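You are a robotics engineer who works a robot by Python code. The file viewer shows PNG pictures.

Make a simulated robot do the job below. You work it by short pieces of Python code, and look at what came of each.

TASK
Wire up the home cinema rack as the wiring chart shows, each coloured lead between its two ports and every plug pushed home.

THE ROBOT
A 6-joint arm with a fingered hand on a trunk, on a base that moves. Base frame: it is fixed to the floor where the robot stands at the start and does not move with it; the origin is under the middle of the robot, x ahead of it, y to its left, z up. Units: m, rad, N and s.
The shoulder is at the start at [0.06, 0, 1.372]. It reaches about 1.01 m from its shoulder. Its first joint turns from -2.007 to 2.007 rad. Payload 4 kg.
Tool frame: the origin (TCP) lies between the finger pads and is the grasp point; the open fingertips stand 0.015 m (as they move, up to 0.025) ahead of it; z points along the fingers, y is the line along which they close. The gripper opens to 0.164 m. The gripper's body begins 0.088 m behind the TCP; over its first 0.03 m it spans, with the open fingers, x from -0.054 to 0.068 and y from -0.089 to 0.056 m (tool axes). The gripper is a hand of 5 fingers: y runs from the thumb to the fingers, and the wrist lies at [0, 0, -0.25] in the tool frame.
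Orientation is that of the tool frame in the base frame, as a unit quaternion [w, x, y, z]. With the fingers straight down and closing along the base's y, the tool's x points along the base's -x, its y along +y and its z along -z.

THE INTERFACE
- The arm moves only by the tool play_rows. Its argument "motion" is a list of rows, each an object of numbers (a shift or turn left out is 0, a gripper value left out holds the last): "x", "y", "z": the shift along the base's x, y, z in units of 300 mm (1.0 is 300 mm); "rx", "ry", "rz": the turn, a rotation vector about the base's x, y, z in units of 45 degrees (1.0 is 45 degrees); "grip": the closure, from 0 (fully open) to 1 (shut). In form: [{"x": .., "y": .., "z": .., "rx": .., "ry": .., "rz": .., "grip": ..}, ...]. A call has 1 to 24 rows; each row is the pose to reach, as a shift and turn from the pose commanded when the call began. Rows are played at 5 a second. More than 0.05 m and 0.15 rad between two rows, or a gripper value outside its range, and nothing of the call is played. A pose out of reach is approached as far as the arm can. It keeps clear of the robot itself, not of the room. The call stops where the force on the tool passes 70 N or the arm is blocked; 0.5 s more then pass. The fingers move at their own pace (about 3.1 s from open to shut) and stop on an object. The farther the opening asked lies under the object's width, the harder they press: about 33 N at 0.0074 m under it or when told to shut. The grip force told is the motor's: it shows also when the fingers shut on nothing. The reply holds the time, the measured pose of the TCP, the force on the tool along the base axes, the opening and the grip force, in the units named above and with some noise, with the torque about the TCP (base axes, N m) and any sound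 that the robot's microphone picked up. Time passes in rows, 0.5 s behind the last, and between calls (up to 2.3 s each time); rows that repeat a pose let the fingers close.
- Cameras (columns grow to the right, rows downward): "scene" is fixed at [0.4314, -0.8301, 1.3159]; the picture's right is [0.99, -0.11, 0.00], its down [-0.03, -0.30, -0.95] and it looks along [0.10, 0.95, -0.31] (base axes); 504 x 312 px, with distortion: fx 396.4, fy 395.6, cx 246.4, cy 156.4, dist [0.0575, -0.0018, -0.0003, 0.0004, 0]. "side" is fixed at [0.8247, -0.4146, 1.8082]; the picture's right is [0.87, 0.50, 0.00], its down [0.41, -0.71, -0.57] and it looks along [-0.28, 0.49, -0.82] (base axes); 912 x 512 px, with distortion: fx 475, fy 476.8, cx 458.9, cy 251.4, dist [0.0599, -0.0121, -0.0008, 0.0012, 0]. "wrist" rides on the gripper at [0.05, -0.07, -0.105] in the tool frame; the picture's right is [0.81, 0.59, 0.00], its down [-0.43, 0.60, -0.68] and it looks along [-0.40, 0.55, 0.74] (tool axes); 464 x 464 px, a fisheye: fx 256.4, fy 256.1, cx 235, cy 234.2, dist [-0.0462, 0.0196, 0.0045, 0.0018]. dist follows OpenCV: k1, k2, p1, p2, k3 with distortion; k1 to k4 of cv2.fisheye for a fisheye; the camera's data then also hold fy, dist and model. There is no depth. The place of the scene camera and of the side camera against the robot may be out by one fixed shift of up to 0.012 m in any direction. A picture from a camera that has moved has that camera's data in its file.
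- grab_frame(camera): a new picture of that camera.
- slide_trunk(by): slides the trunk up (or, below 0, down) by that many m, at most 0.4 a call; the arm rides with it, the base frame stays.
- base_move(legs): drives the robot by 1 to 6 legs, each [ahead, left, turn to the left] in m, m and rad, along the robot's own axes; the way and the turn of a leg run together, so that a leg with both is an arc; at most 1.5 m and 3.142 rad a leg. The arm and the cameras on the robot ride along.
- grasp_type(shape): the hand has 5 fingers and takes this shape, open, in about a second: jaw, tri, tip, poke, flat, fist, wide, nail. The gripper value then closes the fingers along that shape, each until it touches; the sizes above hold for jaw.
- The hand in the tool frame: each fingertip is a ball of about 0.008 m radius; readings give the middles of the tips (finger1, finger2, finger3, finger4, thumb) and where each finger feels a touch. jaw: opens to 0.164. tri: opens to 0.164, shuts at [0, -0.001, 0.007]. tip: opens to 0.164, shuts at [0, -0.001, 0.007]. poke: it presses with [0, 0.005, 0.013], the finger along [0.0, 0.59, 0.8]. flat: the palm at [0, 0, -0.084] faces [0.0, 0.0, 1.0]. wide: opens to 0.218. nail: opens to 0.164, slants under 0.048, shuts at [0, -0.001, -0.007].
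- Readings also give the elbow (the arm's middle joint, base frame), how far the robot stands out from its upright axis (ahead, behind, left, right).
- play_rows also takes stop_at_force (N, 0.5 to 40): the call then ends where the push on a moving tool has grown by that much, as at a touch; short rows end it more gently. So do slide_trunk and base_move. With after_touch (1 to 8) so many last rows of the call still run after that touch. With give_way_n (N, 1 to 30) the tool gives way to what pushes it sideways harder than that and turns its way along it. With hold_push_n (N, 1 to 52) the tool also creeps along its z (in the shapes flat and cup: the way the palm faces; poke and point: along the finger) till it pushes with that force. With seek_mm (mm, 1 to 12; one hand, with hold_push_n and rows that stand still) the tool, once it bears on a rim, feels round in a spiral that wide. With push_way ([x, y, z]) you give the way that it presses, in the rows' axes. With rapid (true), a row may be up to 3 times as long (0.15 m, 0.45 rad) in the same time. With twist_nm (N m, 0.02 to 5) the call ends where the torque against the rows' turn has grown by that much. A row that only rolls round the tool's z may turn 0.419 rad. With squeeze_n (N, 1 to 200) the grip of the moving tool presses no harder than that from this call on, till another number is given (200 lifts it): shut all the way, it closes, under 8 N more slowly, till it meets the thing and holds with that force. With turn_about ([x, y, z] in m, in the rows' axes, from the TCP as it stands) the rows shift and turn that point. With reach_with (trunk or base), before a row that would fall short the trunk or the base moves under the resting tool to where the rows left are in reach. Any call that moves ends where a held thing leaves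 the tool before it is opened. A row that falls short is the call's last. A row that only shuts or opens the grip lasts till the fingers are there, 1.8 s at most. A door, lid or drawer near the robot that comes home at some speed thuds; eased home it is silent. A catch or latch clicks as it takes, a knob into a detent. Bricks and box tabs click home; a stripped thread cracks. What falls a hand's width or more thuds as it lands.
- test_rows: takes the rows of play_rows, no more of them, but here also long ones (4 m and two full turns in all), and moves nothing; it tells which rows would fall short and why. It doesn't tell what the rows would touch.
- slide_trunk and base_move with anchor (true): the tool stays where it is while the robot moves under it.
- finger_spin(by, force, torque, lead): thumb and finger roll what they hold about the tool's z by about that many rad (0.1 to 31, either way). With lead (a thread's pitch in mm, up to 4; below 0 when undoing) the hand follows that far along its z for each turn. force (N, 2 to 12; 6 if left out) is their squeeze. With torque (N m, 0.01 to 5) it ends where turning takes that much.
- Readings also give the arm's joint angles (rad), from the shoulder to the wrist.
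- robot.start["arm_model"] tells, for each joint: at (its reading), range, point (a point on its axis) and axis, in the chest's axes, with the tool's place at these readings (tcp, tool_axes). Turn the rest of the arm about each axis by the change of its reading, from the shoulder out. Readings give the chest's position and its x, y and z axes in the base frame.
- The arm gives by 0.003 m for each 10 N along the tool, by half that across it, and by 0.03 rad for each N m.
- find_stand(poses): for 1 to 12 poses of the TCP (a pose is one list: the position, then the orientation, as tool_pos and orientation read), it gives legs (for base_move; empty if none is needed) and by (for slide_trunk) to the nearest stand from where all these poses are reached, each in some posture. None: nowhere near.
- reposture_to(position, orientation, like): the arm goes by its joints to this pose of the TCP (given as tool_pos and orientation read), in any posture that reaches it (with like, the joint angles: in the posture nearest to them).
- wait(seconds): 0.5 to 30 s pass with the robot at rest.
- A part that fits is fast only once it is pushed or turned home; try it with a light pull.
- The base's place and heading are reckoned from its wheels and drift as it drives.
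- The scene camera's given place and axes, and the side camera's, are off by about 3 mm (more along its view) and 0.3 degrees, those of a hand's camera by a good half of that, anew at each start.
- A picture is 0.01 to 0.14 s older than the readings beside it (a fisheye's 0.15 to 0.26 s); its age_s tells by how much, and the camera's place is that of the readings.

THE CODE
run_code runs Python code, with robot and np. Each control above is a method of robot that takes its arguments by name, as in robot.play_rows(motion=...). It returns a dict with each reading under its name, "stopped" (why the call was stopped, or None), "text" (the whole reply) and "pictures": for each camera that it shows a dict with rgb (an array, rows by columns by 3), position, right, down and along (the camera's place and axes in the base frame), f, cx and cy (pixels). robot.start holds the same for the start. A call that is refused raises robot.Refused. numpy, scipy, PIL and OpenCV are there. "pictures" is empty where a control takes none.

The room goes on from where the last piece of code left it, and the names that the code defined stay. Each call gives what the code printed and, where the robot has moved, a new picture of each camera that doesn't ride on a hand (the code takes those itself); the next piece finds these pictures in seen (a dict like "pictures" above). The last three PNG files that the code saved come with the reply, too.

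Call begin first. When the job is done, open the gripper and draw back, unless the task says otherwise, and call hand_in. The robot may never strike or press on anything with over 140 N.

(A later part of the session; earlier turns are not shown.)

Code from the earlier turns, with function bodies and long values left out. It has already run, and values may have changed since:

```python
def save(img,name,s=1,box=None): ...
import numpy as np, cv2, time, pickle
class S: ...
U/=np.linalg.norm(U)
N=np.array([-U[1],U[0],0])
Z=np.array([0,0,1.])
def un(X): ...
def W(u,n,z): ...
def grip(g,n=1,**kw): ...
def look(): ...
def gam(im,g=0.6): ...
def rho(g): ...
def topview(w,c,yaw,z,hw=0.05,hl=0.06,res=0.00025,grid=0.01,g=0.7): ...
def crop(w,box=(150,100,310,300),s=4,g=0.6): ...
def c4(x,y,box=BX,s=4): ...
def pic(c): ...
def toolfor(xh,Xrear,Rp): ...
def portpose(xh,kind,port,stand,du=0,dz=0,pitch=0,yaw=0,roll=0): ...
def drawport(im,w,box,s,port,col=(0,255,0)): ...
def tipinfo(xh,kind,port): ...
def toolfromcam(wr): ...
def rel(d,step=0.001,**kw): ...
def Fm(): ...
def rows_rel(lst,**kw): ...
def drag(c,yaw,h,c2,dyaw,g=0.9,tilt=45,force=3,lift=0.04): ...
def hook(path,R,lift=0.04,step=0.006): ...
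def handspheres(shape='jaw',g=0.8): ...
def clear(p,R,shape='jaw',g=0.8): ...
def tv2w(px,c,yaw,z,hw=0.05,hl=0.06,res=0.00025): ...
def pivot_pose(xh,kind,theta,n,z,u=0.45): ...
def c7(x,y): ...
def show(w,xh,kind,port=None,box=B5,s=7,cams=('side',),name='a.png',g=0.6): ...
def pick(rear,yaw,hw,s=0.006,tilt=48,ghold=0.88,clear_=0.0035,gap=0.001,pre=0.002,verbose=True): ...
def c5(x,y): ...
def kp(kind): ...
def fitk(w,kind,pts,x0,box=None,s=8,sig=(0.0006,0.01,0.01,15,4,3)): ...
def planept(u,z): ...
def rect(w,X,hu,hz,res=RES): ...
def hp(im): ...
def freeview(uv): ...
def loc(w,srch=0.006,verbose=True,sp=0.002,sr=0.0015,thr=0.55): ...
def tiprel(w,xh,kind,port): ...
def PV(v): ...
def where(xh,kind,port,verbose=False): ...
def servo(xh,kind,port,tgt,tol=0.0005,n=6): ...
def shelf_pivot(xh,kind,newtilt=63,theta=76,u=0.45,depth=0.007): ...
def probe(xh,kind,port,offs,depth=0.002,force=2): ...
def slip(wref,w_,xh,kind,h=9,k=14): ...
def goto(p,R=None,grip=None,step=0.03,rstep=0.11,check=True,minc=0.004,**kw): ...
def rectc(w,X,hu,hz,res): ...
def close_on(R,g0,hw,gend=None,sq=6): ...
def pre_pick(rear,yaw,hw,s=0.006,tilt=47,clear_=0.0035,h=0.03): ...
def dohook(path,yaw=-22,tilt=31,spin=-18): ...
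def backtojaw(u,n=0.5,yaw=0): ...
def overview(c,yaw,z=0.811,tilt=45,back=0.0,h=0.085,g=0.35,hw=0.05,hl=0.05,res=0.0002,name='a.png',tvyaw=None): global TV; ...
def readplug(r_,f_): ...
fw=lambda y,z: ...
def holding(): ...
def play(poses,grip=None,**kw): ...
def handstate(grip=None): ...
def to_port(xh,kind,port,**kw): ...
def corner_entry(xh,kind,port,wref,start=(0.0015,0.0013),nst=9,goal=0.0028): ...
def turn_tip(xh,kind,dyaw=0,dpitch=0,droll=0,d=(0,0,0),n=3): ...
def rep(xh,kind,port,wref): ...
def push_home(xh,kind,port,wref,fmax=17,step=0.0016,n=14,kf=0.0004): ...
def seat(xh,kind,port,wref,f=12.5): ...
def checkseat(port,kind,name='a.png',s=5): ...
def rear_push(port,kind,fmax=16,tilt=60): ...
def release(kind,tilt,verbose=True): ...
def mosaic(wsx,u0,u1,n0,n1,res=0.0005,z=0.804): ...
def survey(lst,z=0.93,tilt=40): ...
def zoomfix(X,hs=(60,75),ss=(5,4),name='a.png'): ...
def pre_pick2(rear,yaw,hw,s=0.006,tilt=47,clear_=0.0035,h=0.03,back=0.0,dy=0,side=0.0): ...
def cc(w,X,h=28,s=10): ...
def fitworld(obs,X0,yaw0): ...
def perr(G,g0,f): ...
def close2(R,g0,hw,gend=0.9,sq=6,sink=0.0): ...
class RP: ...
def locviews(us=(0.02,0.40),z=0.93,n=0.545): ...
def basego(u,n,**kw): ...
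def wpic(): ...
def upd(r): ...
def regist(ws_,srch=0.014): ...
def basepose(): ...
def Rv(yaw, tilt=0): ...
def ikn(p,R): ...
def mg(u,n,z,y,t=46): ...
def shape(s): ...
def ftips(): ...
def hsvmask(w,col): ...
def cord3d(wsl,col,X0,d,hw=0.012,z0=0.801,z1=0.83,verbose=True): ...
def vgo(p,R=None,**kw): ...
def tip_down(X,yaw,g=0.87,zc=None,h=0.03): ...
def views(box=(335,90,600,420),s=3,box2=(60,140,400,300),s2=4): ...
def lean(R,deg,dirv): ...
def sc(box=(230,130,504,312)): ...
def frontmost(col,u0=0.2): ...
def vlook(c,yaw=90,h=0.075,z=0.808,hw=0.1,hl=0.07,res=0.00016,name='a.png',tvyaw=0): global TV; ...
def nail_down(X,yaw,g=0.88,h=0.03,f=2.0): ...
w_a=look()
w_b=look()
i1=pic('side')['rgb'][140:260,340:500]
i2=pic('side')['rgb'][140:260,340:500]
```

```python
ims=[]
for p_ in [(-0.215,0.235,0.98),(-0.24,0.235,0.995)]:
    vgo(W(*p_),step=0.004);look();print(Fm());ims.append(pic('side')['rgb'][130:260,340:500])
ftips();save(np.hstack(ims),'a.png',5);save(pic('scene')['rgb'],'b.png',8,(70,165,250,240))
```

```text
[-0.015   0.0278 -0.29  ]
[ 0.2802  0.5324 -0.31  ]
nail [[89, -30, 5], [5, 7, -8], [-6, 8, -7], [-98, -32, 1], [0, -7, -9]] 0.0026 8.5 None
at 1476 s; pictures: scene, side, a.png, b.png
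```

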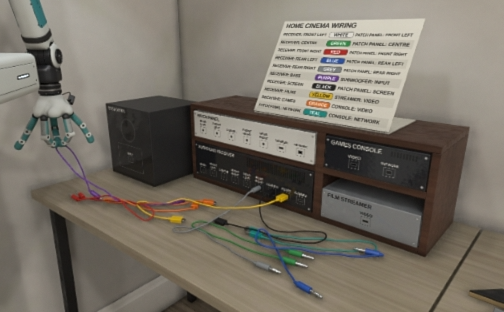

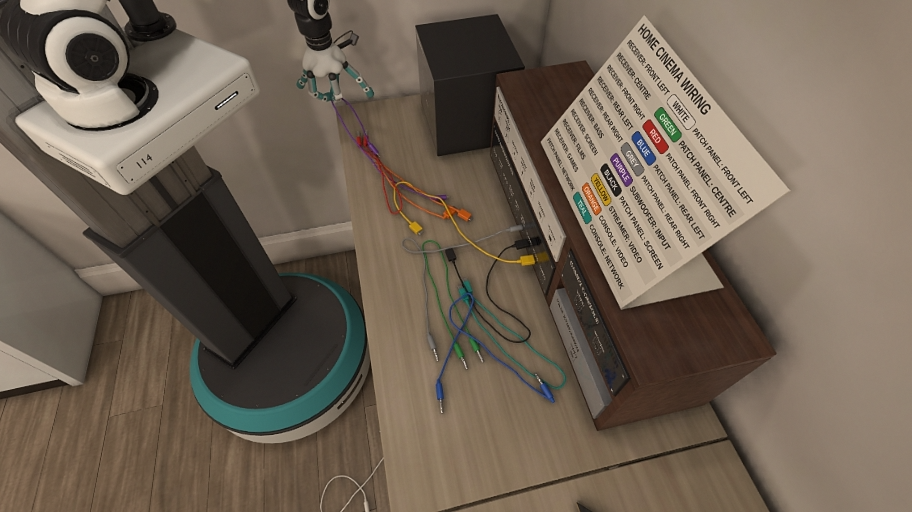

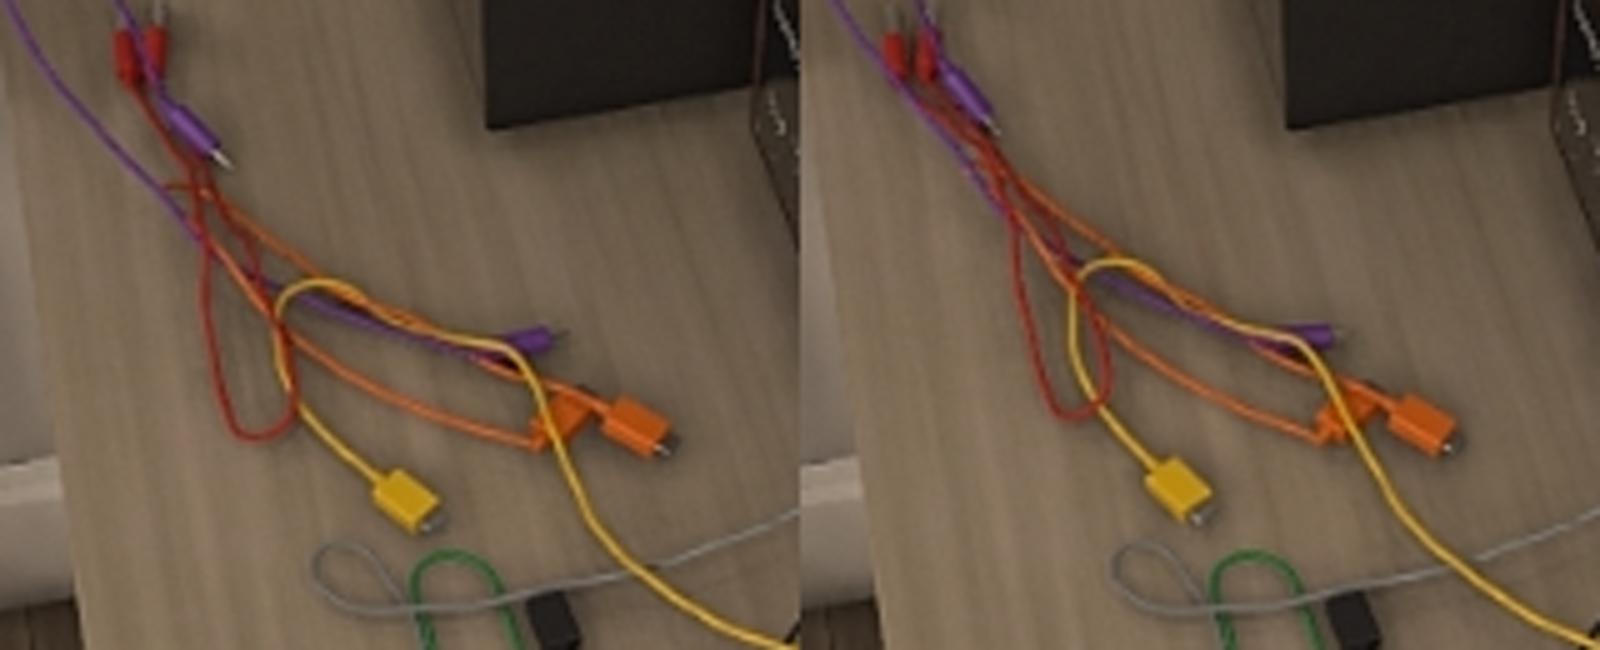

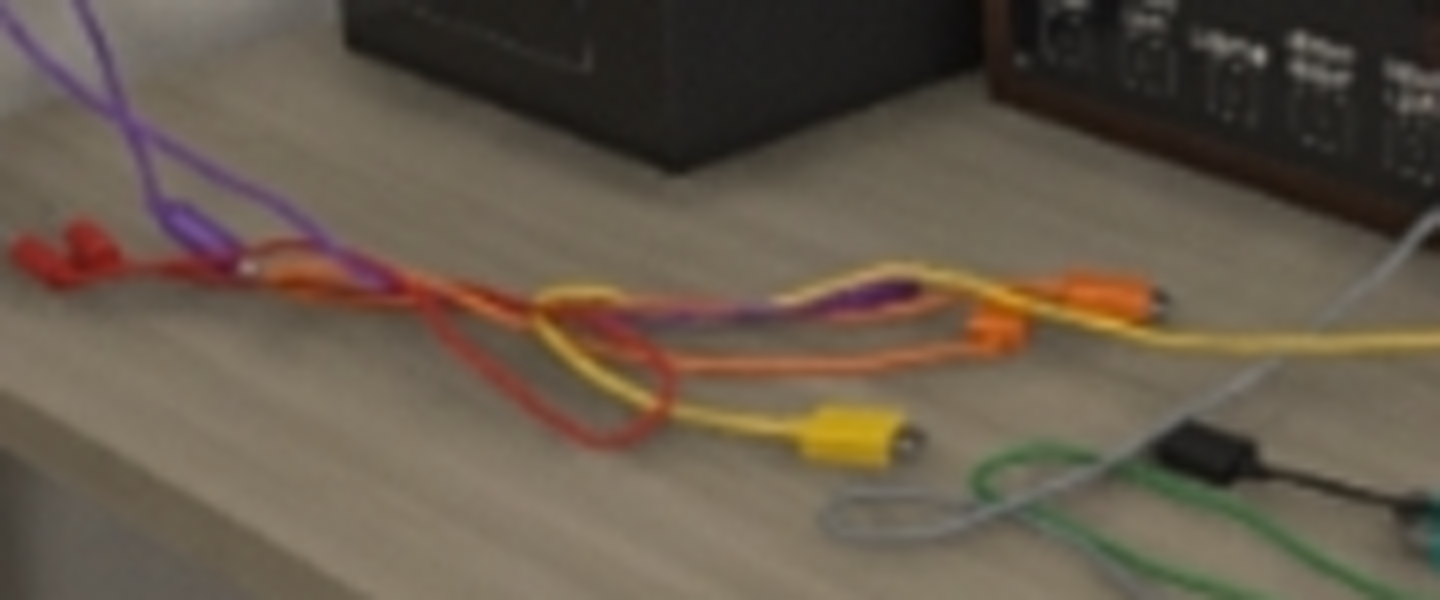

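```python
ims=[];b_=(60,110,260,245)
for p_ in [(-0.17,0.28,1.07),(-0.09,0.34,1.15),(-0.02,0.40,1.21)]:
    vgo(W(*p_),step=0.007);look();print(Fm());ims.append(sc(b_))
ftips();save(np.hstack(ims),'a.png',3)
```

```text
[ 0.1214  0.1878 -0.3   ]
[ 0.1013  0.1518 -0.65  ]
[-0.3433  0.1164 -0.6   ]
nail [[89, -30, 5], [5, 7, -8], [-6, 7, -8], [-98, -32, 1], [0, -8, -9]] 0.0018 8.0 None
at 1491 s; pictures: scene, side, a.png
```

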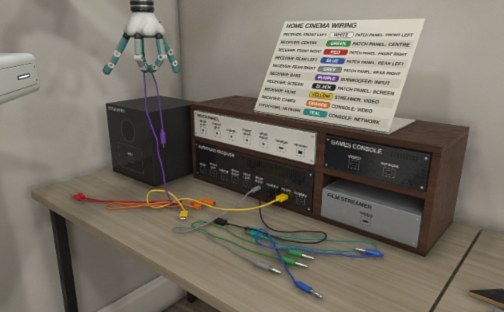

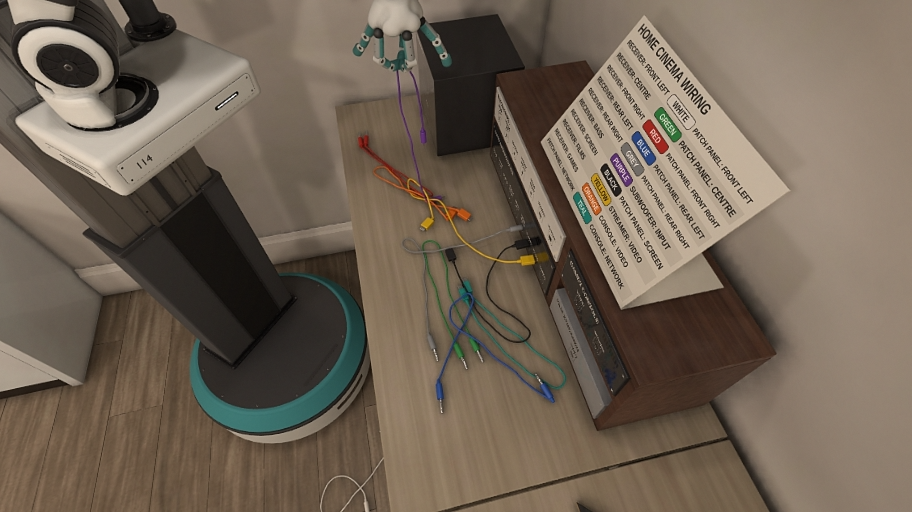

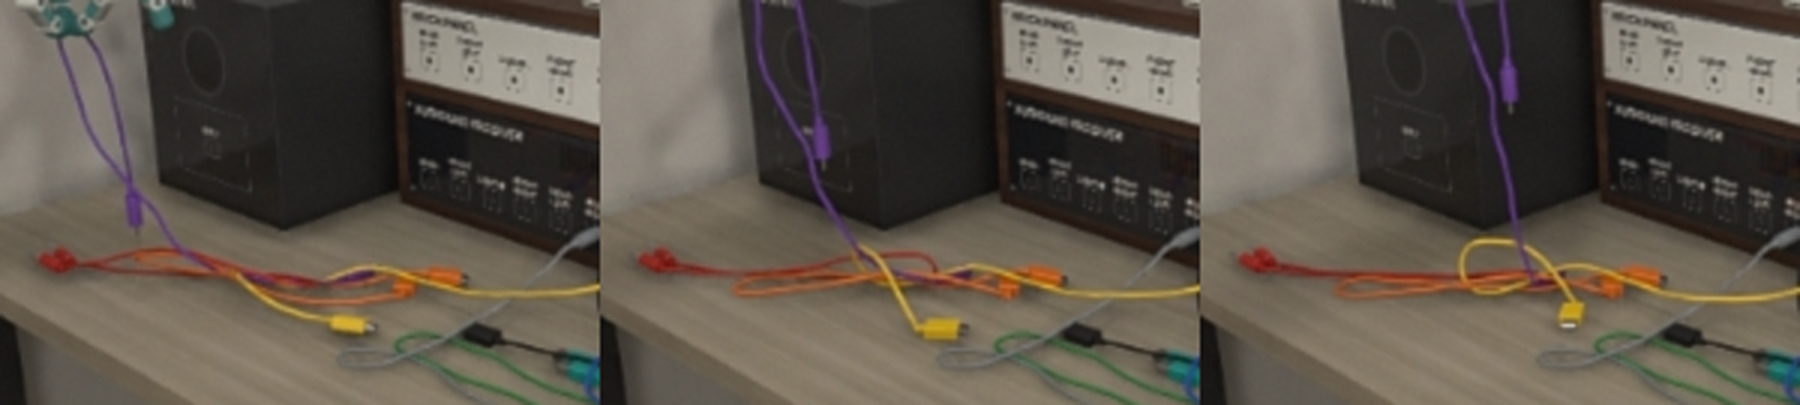

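```python
ims=[];b_=(100,130,260,245)
vgo(W(0.02,0.43,1.25),step=0.008);ims.append(sc(b_))
for k in range(3):
    rows_rel([(Z*(0.003*i+0.012*(i%2))+U*0.012*((i//2)%2*2-1)*(i<8),None) for i in range(9)]+[(Z*0.024,None)]*2)
    print(Fm(),S.r['opening']);ims.append(sc(b_))
save(np.hstack(ims),'a.png',2.8)
```

```text
[ 0.0429 -0.0128 -1.08  ] 0.0018
[-0.3195  0.2587 -0.84  ] 0.0018
[-0.0799 -0.1582 -0.7   ] 0.0018
at 1502 s; pictures: scene, side, a.png
```

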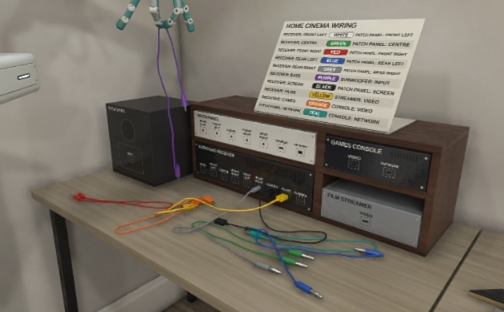

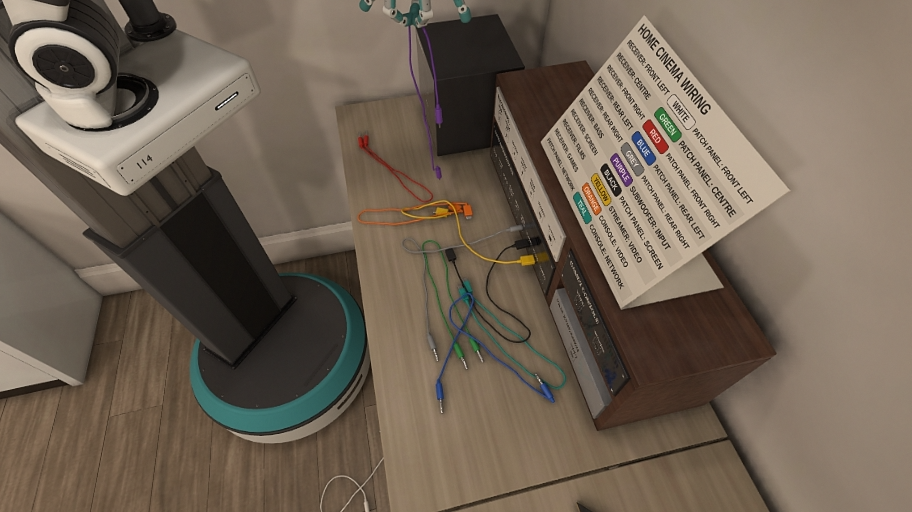

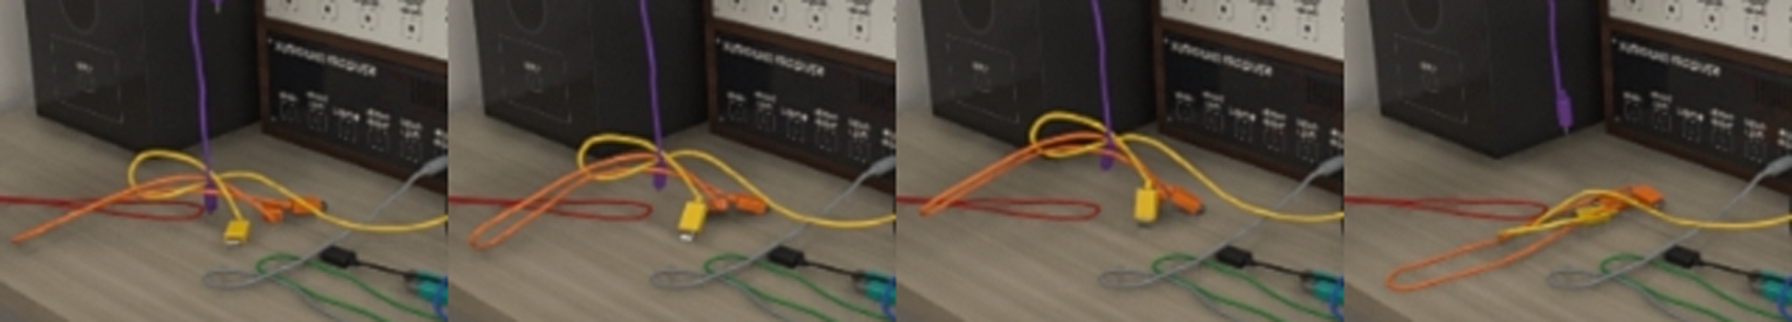

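```python
ys=[20,60,100,140,180,220,270]
for i,y in enumerate(ys):
    t=(i+1)/len(ys);vgo(W(0.02-0.32*t,0.43-0.02*t,1.325),Rv(y),step=0.015,rstep=0.12)
upd(robot.wait(seconds=2));ftips();print(S.q)
ims=[sc((10,60,240,240))]
vgo(W(-0.30,0.41,1.29),step=0.005);vgo(W(-0.21,0.41,1.215),step=0.007);ims.append(sc((10,60,240,240)))
save(np.hstack(ims),'a.png',3.5)
```

```text
nail [[89, -30, 5], [4, 7, -9], [-6, 7, -8], [-98, -32, 1], [0, -7, -8]] 0.0021 7.8 None
[-1.375  0.59   0.     1.246  0.007  1.3   -2.524]
at 1526 s; pictures: scene, side, a.png
```

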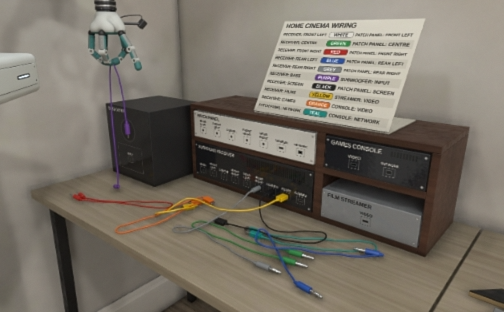

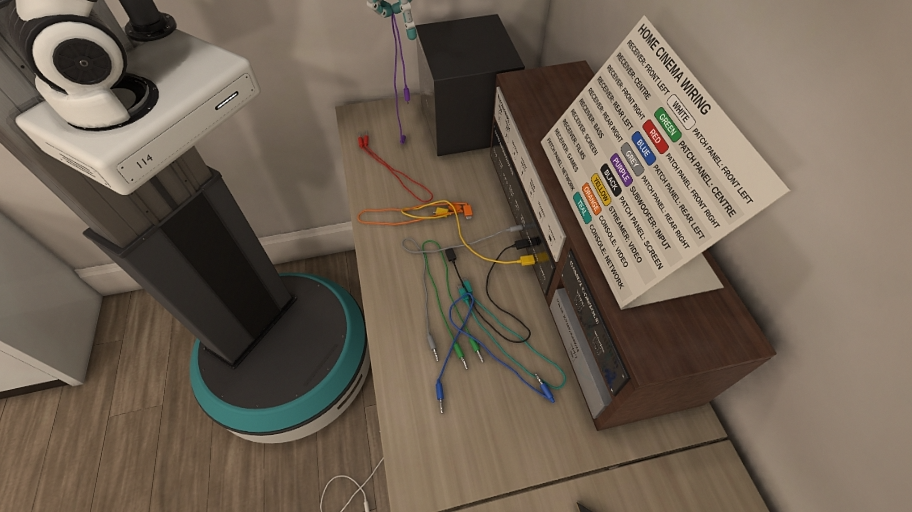

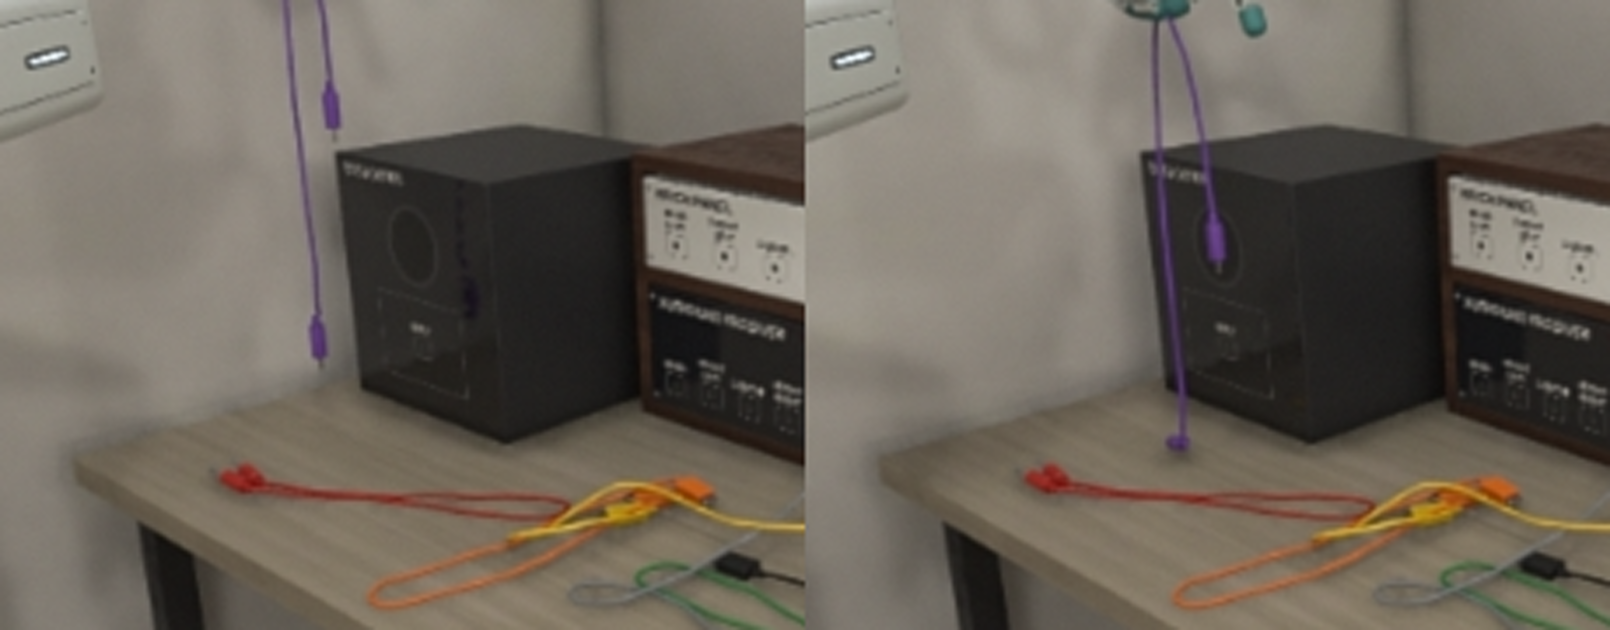

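```python
ims=[]
vgo(W(-0.16,0.41,1.15),step=0.007);ims.append(sc((10,100,240,240)))
vgo(W(-0.11,0.41,1.07),step=0.007);ims.append(sc((10,100,240,240)));ftips()
save(np.hstack(ims),'a.png',3.5)
```

```text
nail [[89, -30, 5], [4, 7, -9], [-6, 7, -8], [-98, -32, 1], [0, -7, -8]] 0.0021 8.2 None
at 1533 s; pictures: scene, side, a.png
```

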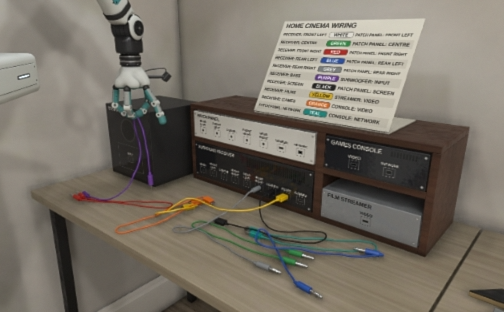

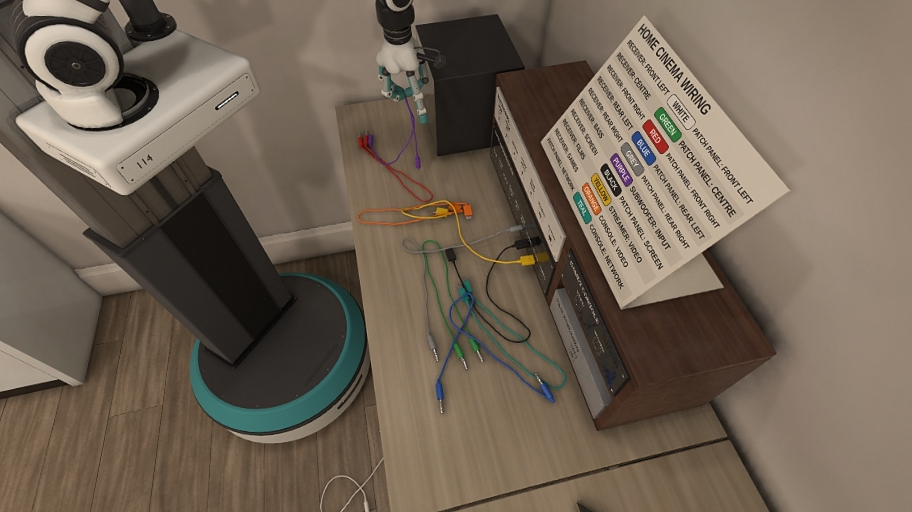

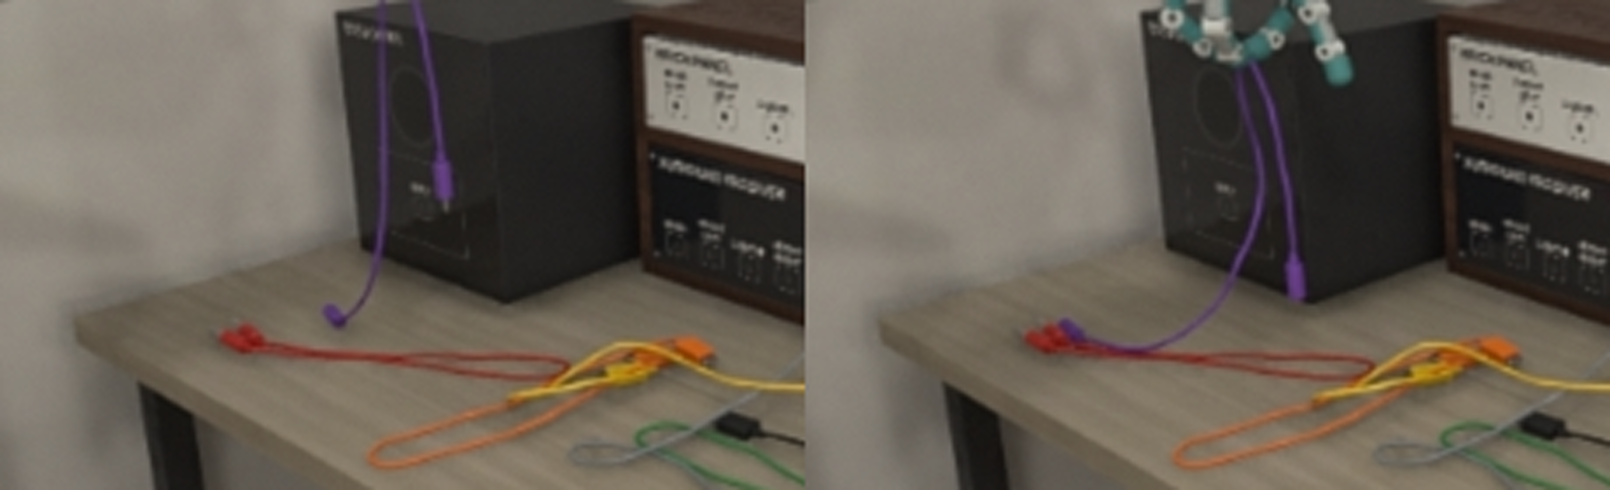

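```python
ims=[]
vgo(W(-0.115,0.41,1.045),step=0.005);vgo(W(-0.06,0.44,1.01),step=0.006);ims.append(sc((30,120,240,240)))
vgo(W(-0.045,0.47,0.965),step=0.006);ims.append(sc((30,120,240,240)))
save(np.hstack(ims),'a.png',3.5)
```

```text
at 1543 s; pictures: scene, side, a.png
```

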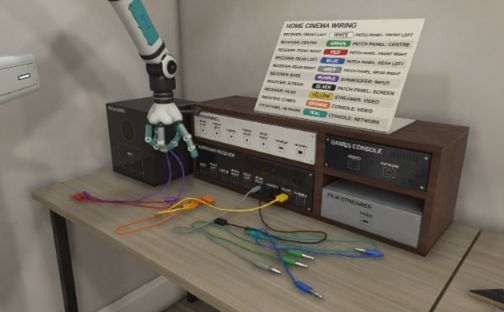

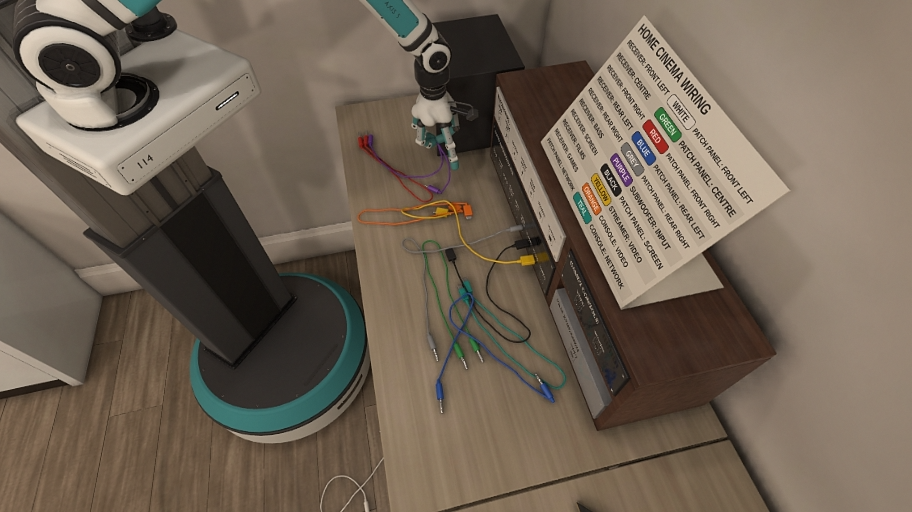

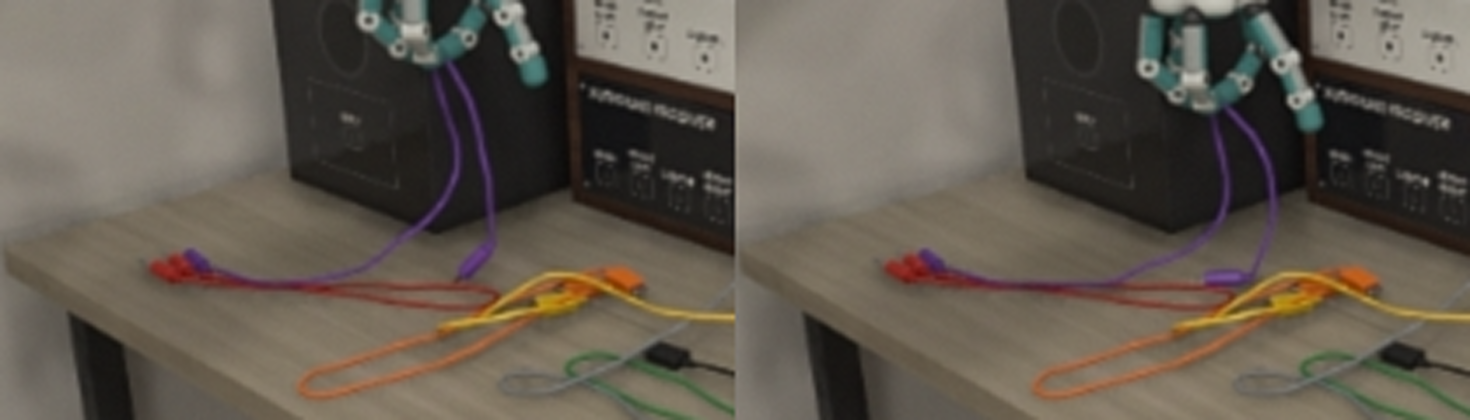

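```python
print(Fm(),S.r.get('touch'))
vgo(W(-0.008,0.50,0.95),step=0.006);vgo(W(-0.008,0.515,0.925),step=0.006);print(Fm())
grip(0.8,3,squeeze_n=8);grip(0.7,2);rel(Z*0.06-N*0.03,step=0.01);upd(robot.wait(seconds=1))
vgo(W(0.08,0.40,1.02),Rv(200),rstep=0.13);vgo(W(0.08,0.38,1.02),Rv(120),rstep=0.13);vgo(W(0.08,0.38,1.0),Rv(90),rstep=0.13)
shape('jaw')
w1=vlook(W(0.06,0.47,0.81),hw=0.07,hl=0.09,name='a.png',res=0.00016,h=0.085)
w2=vlook(W(0.0,0.38,0.806),hw=0.16,hl=0.17,name='b.png',res=0.0003,h=0.16)
```

```text
[-0.1918 -0.6428 -0.7   ] None
[ 0.3556 -0.0594  0.1   ]
at 1565 s; pictures: scene, side, a.png, b.png
```

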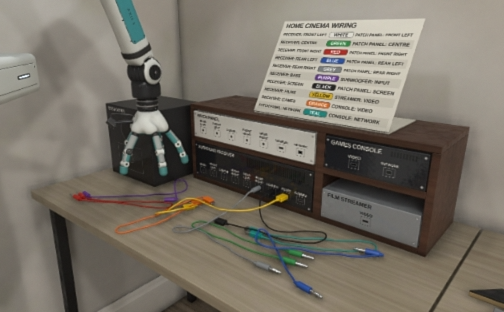

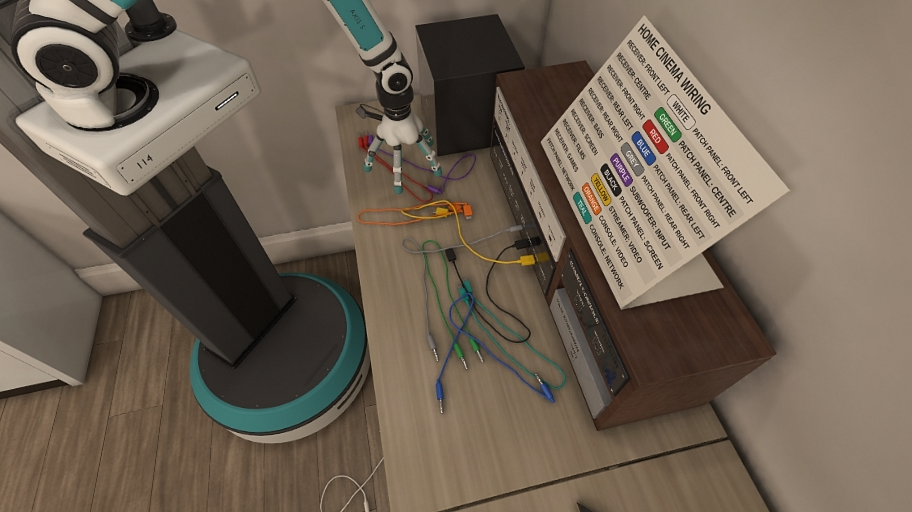

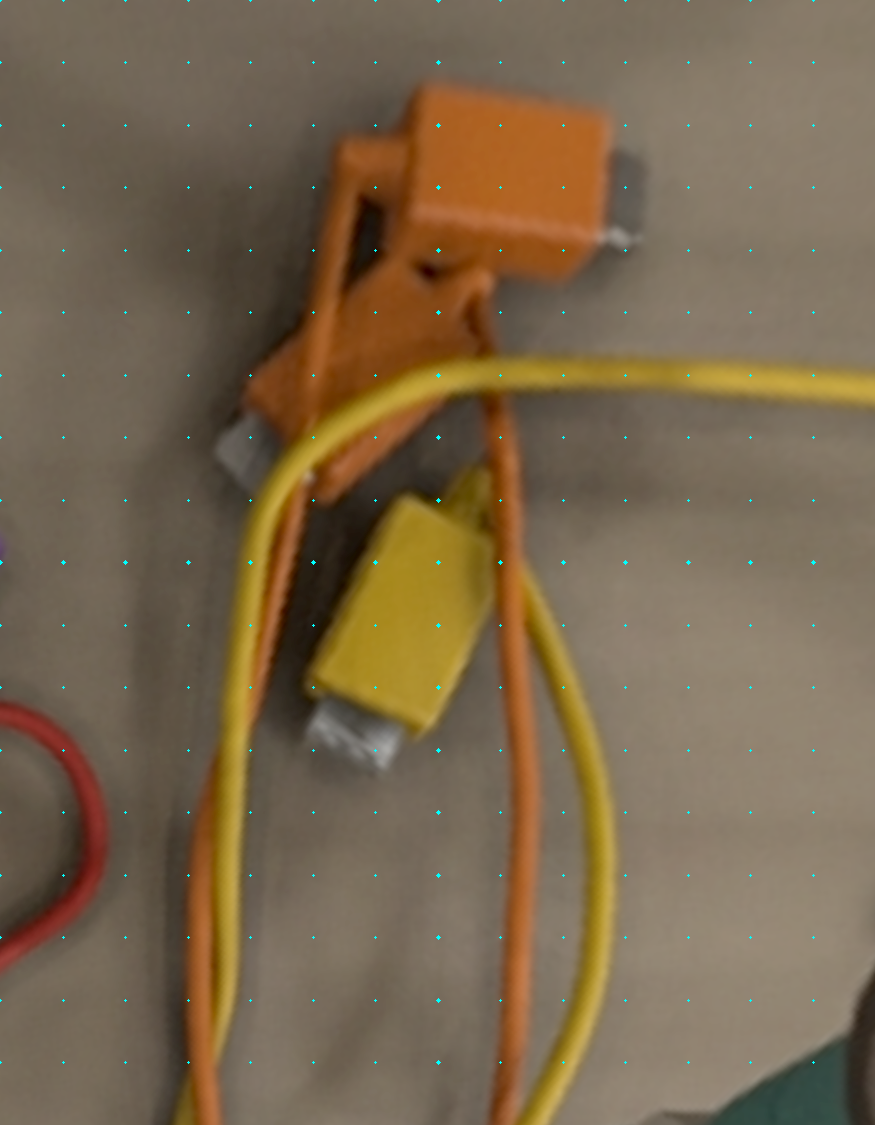

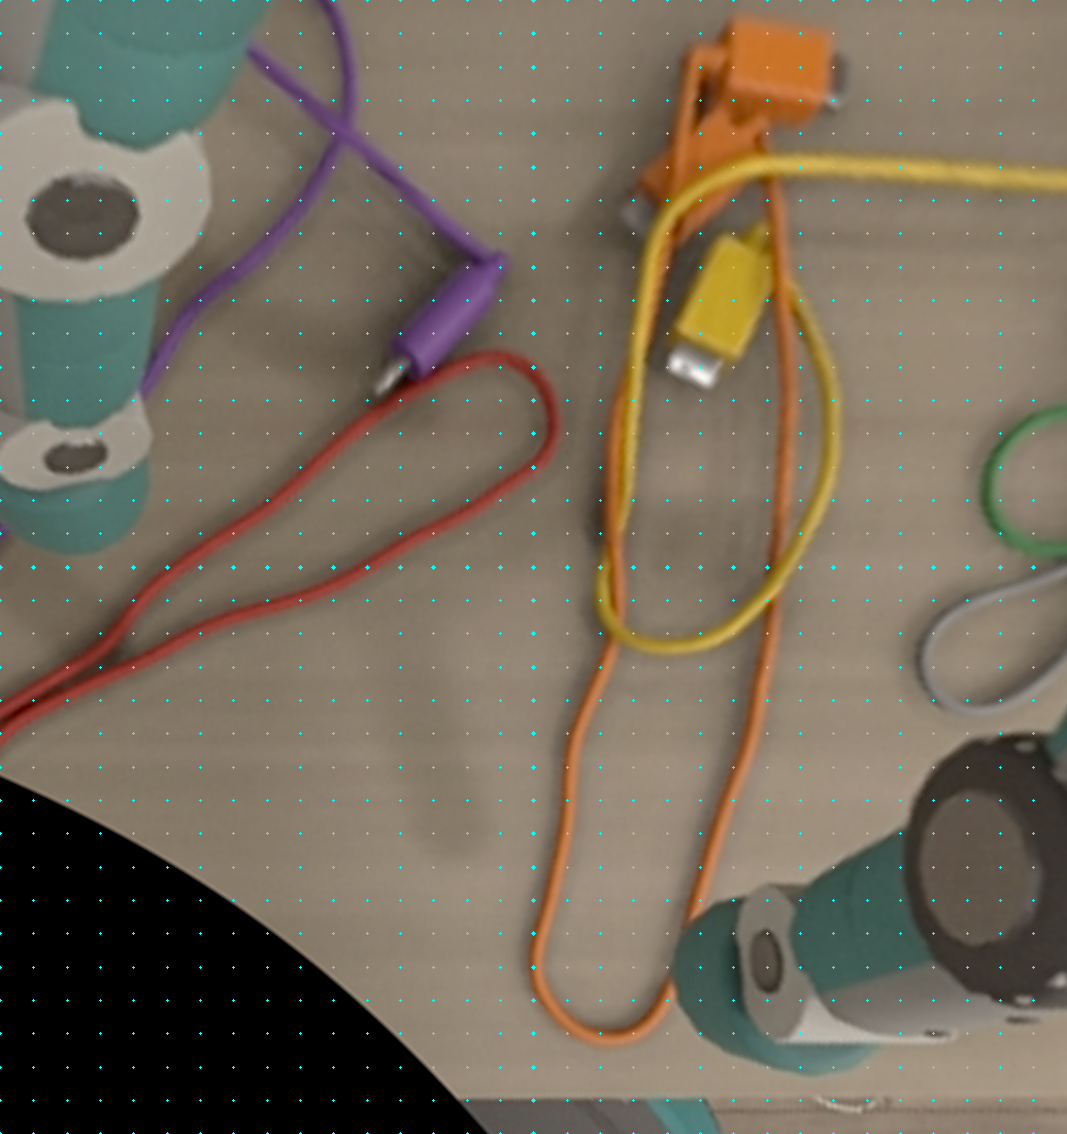

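```python
vgo(W(0.17,0.40,0.90),Rv(90));w3=look();vgo(W(0.10,0.40,0.89),Rv(40));w4=look()
print([np.round(un(w_['position']),3).tolist() for w_ in (w1,w2,w3,w4)])
for u,n,d in [(0.086,0.44,N),(0.09,0.42,N),(0.087,0.40,N),(0.08,0.385,N+U*0.5),(0.06,0.362,N+U)]:
    cord3d([w1,w2,w3,w4],'yellow',W(u,n,0),d,hw=0.009)
for u,n,d in [(0.075,0.46,N),(0.076,0.42,N),(0.074,0.39,N)]:
    cord3d([w1,w2,w3,w4],'orange',W(u,n,0),d,hw=0.009)
save(np.hstack([crop(x_,(140,90,330,300),4,0.7) for x_ in (w3,w4)]),'a.png')
```

```text
[[0.008, 0.402, 0.991], [-0.05, 0.311, 1.063], [0.121, 0.329, 1.004], [0.013, 0.398, 0.996]]
[0.079 0.44  0.819] score 2.94 of 4
[0.081  0.42   0.8214] score 3.2 of 4
[0.078  0.4    0.8234] score 3.02 of 4
[0.0727 0.3887 0.8242] score 2.43 of 4
[0.057  0.365  0.8246] score 3.51 of 4
[0.0716 0.46   0.8094] score 2.49 of 4
[0.0718 0.42   0.8134] score 3.01 of 4
[0.071  0.39   0.8098] score 3.09 of 4
at 1571 s; pictures: scene, side, a.png
```

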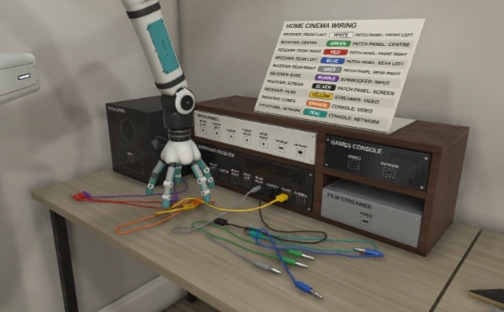

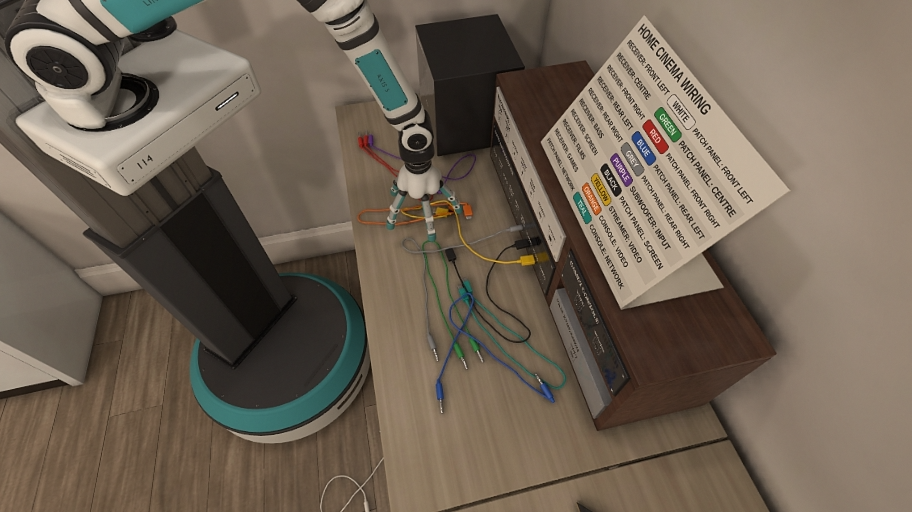

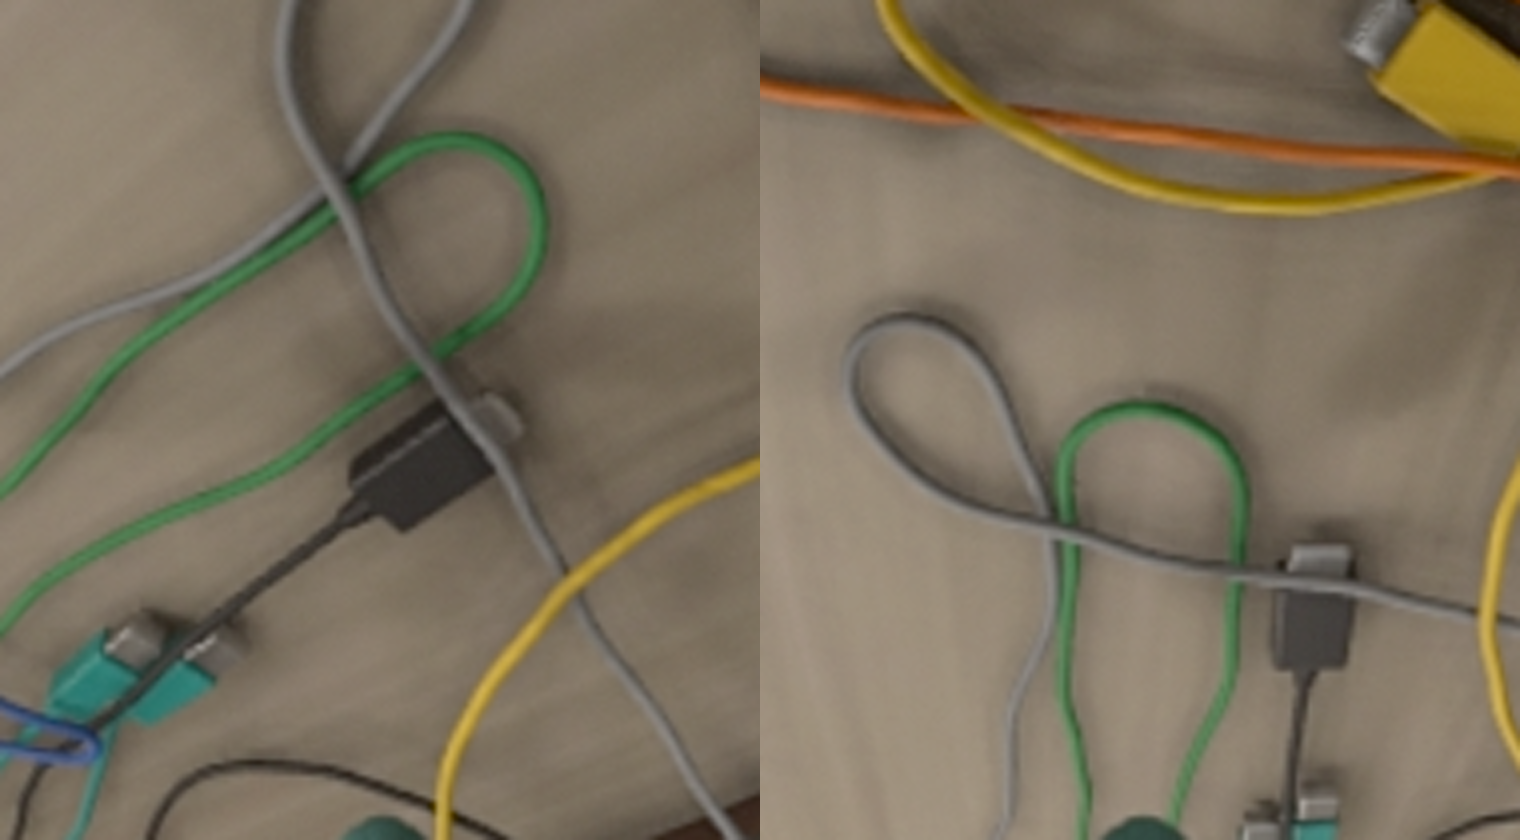

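```python
vgo(W(0.09,0.40,0.92),Rv(100));shape('tip');grip(0.88,1,squeeze_n=10);grip(0.88,1);grip(0.88,1)
vgo(W(0.08,0.405,0.88),Rv(170));w5=look()
X=cord3d([w1,w2,w3,w4,w5],'yellow',W(0.08,0.405,0),N,hw=0.012)
def air_pinch(X,yaw,g=0.88,below=0.003,sq=10):
    R=Rv(yaw);off=R@np.array([0,-0.0955*rho(g),0.0065]);P_=X-Z*below-off
    vgo(P_+Z*0.025,R);look();e=S.p-(P_+Z*0.025)
    vgo(P_-e*0.7,R,step=0.003,stop_at_force=2);look();e=S.p-P_;rows_rel([(-e,None)]*2);S.w0=look();print(np.round(un(S.p-P_)*1000,1),np.round(Fm(),1))
    grip(0.95,2,squeeze_n=sq);grip(1.0,3);look();ftips()
air_pinch(X,170);w_a=S.w
rel(Z*0.012-N*0.02+U*0.01,step=0.004);w_b=look()
save(np.hstack([crop(x_,(160,100,330,310),3,0.7) for x_ in (S.w0,w_a,w_b)]),'a.png')
```

```text
[0.0776 0.405  0.8262] score 4.13 of 5
[-0.2  0.6 -0.5] [-0.1 -0.2  0.4]
tip [[100, -32, 0], [5, 5, 10], [-5, 4, 11], [-96, -32, 2], [0, -6, 7]] 0.0 9.9 None
at 1593 s; pictures: scene, side, a.png
```

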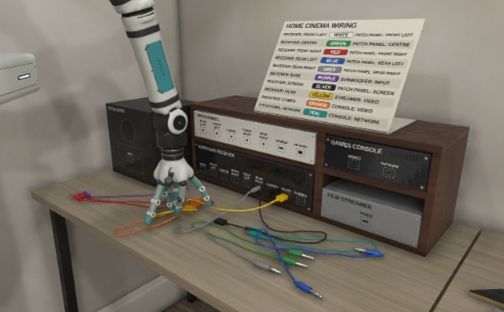

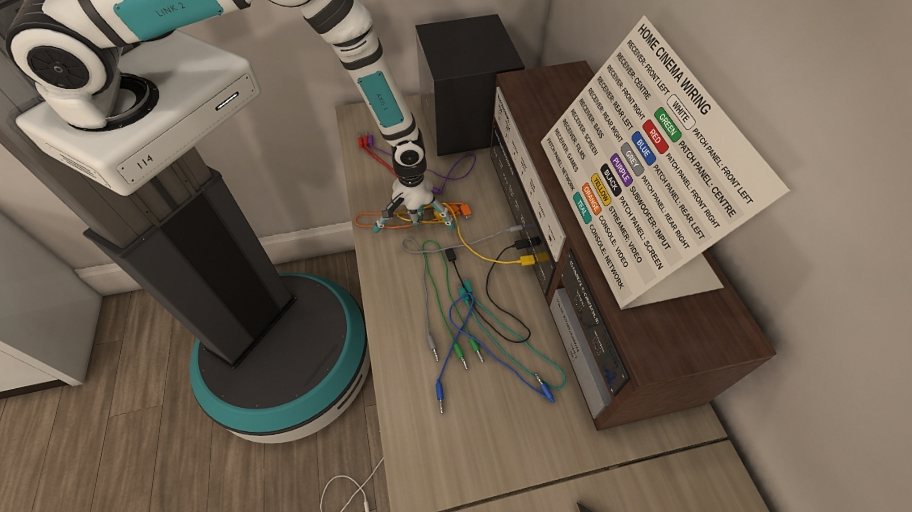

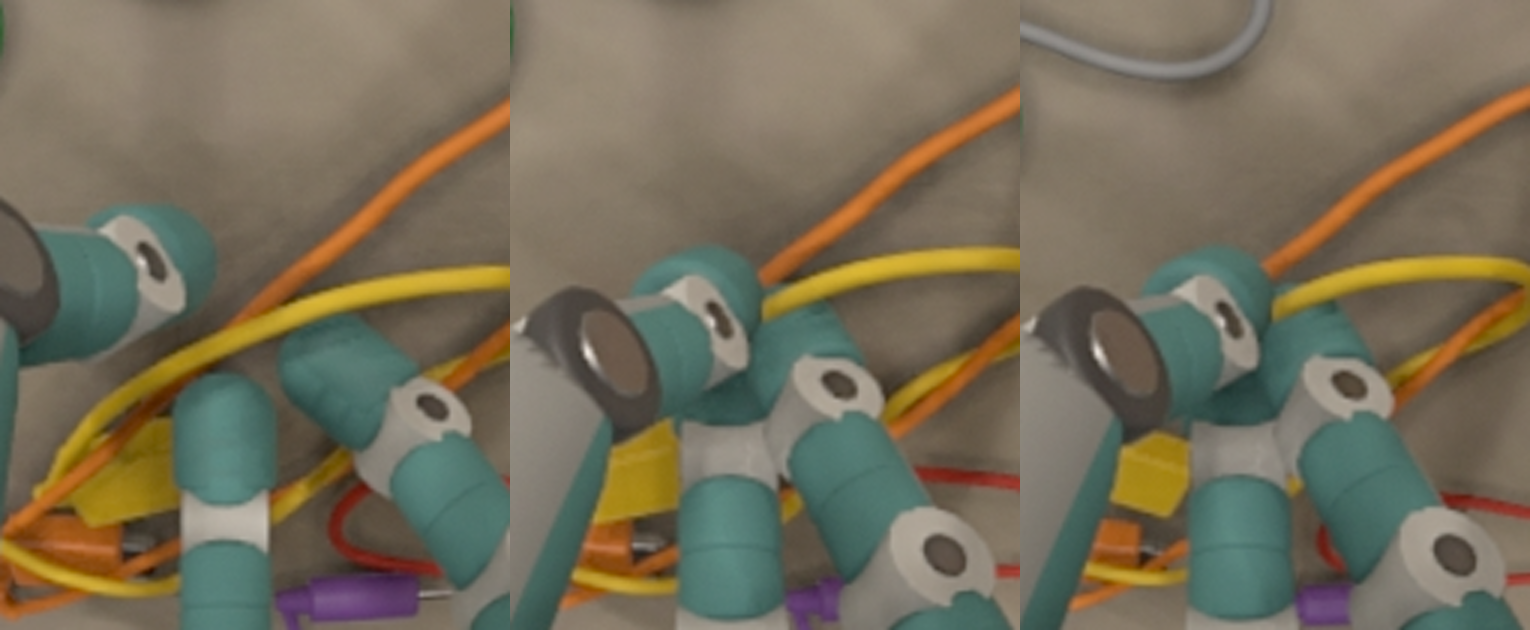

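```python
ims=[]
for p_ in [(0.13,0.37,0.84),(0.17,0.345,0.845)]:
    vgo(W(*p_),step=0.005);w=look();print(Fm());ims.append(topview(w,c=W(0.08,0.42,0.81),yaw=0,z=0.81,hw=0.11,hl=0.14,res=0.0003))
save(np.hstack(ims),'a.png');save(pic('scene')['rgb'],'b.png',8,(100,175,260,250))
```

```text
[-0.2957 -0.4905 -0.09  ]
[-0.531   0.4571  0.26  ]
at 1599 s; pictures: scene, side, a.png, b.png
```

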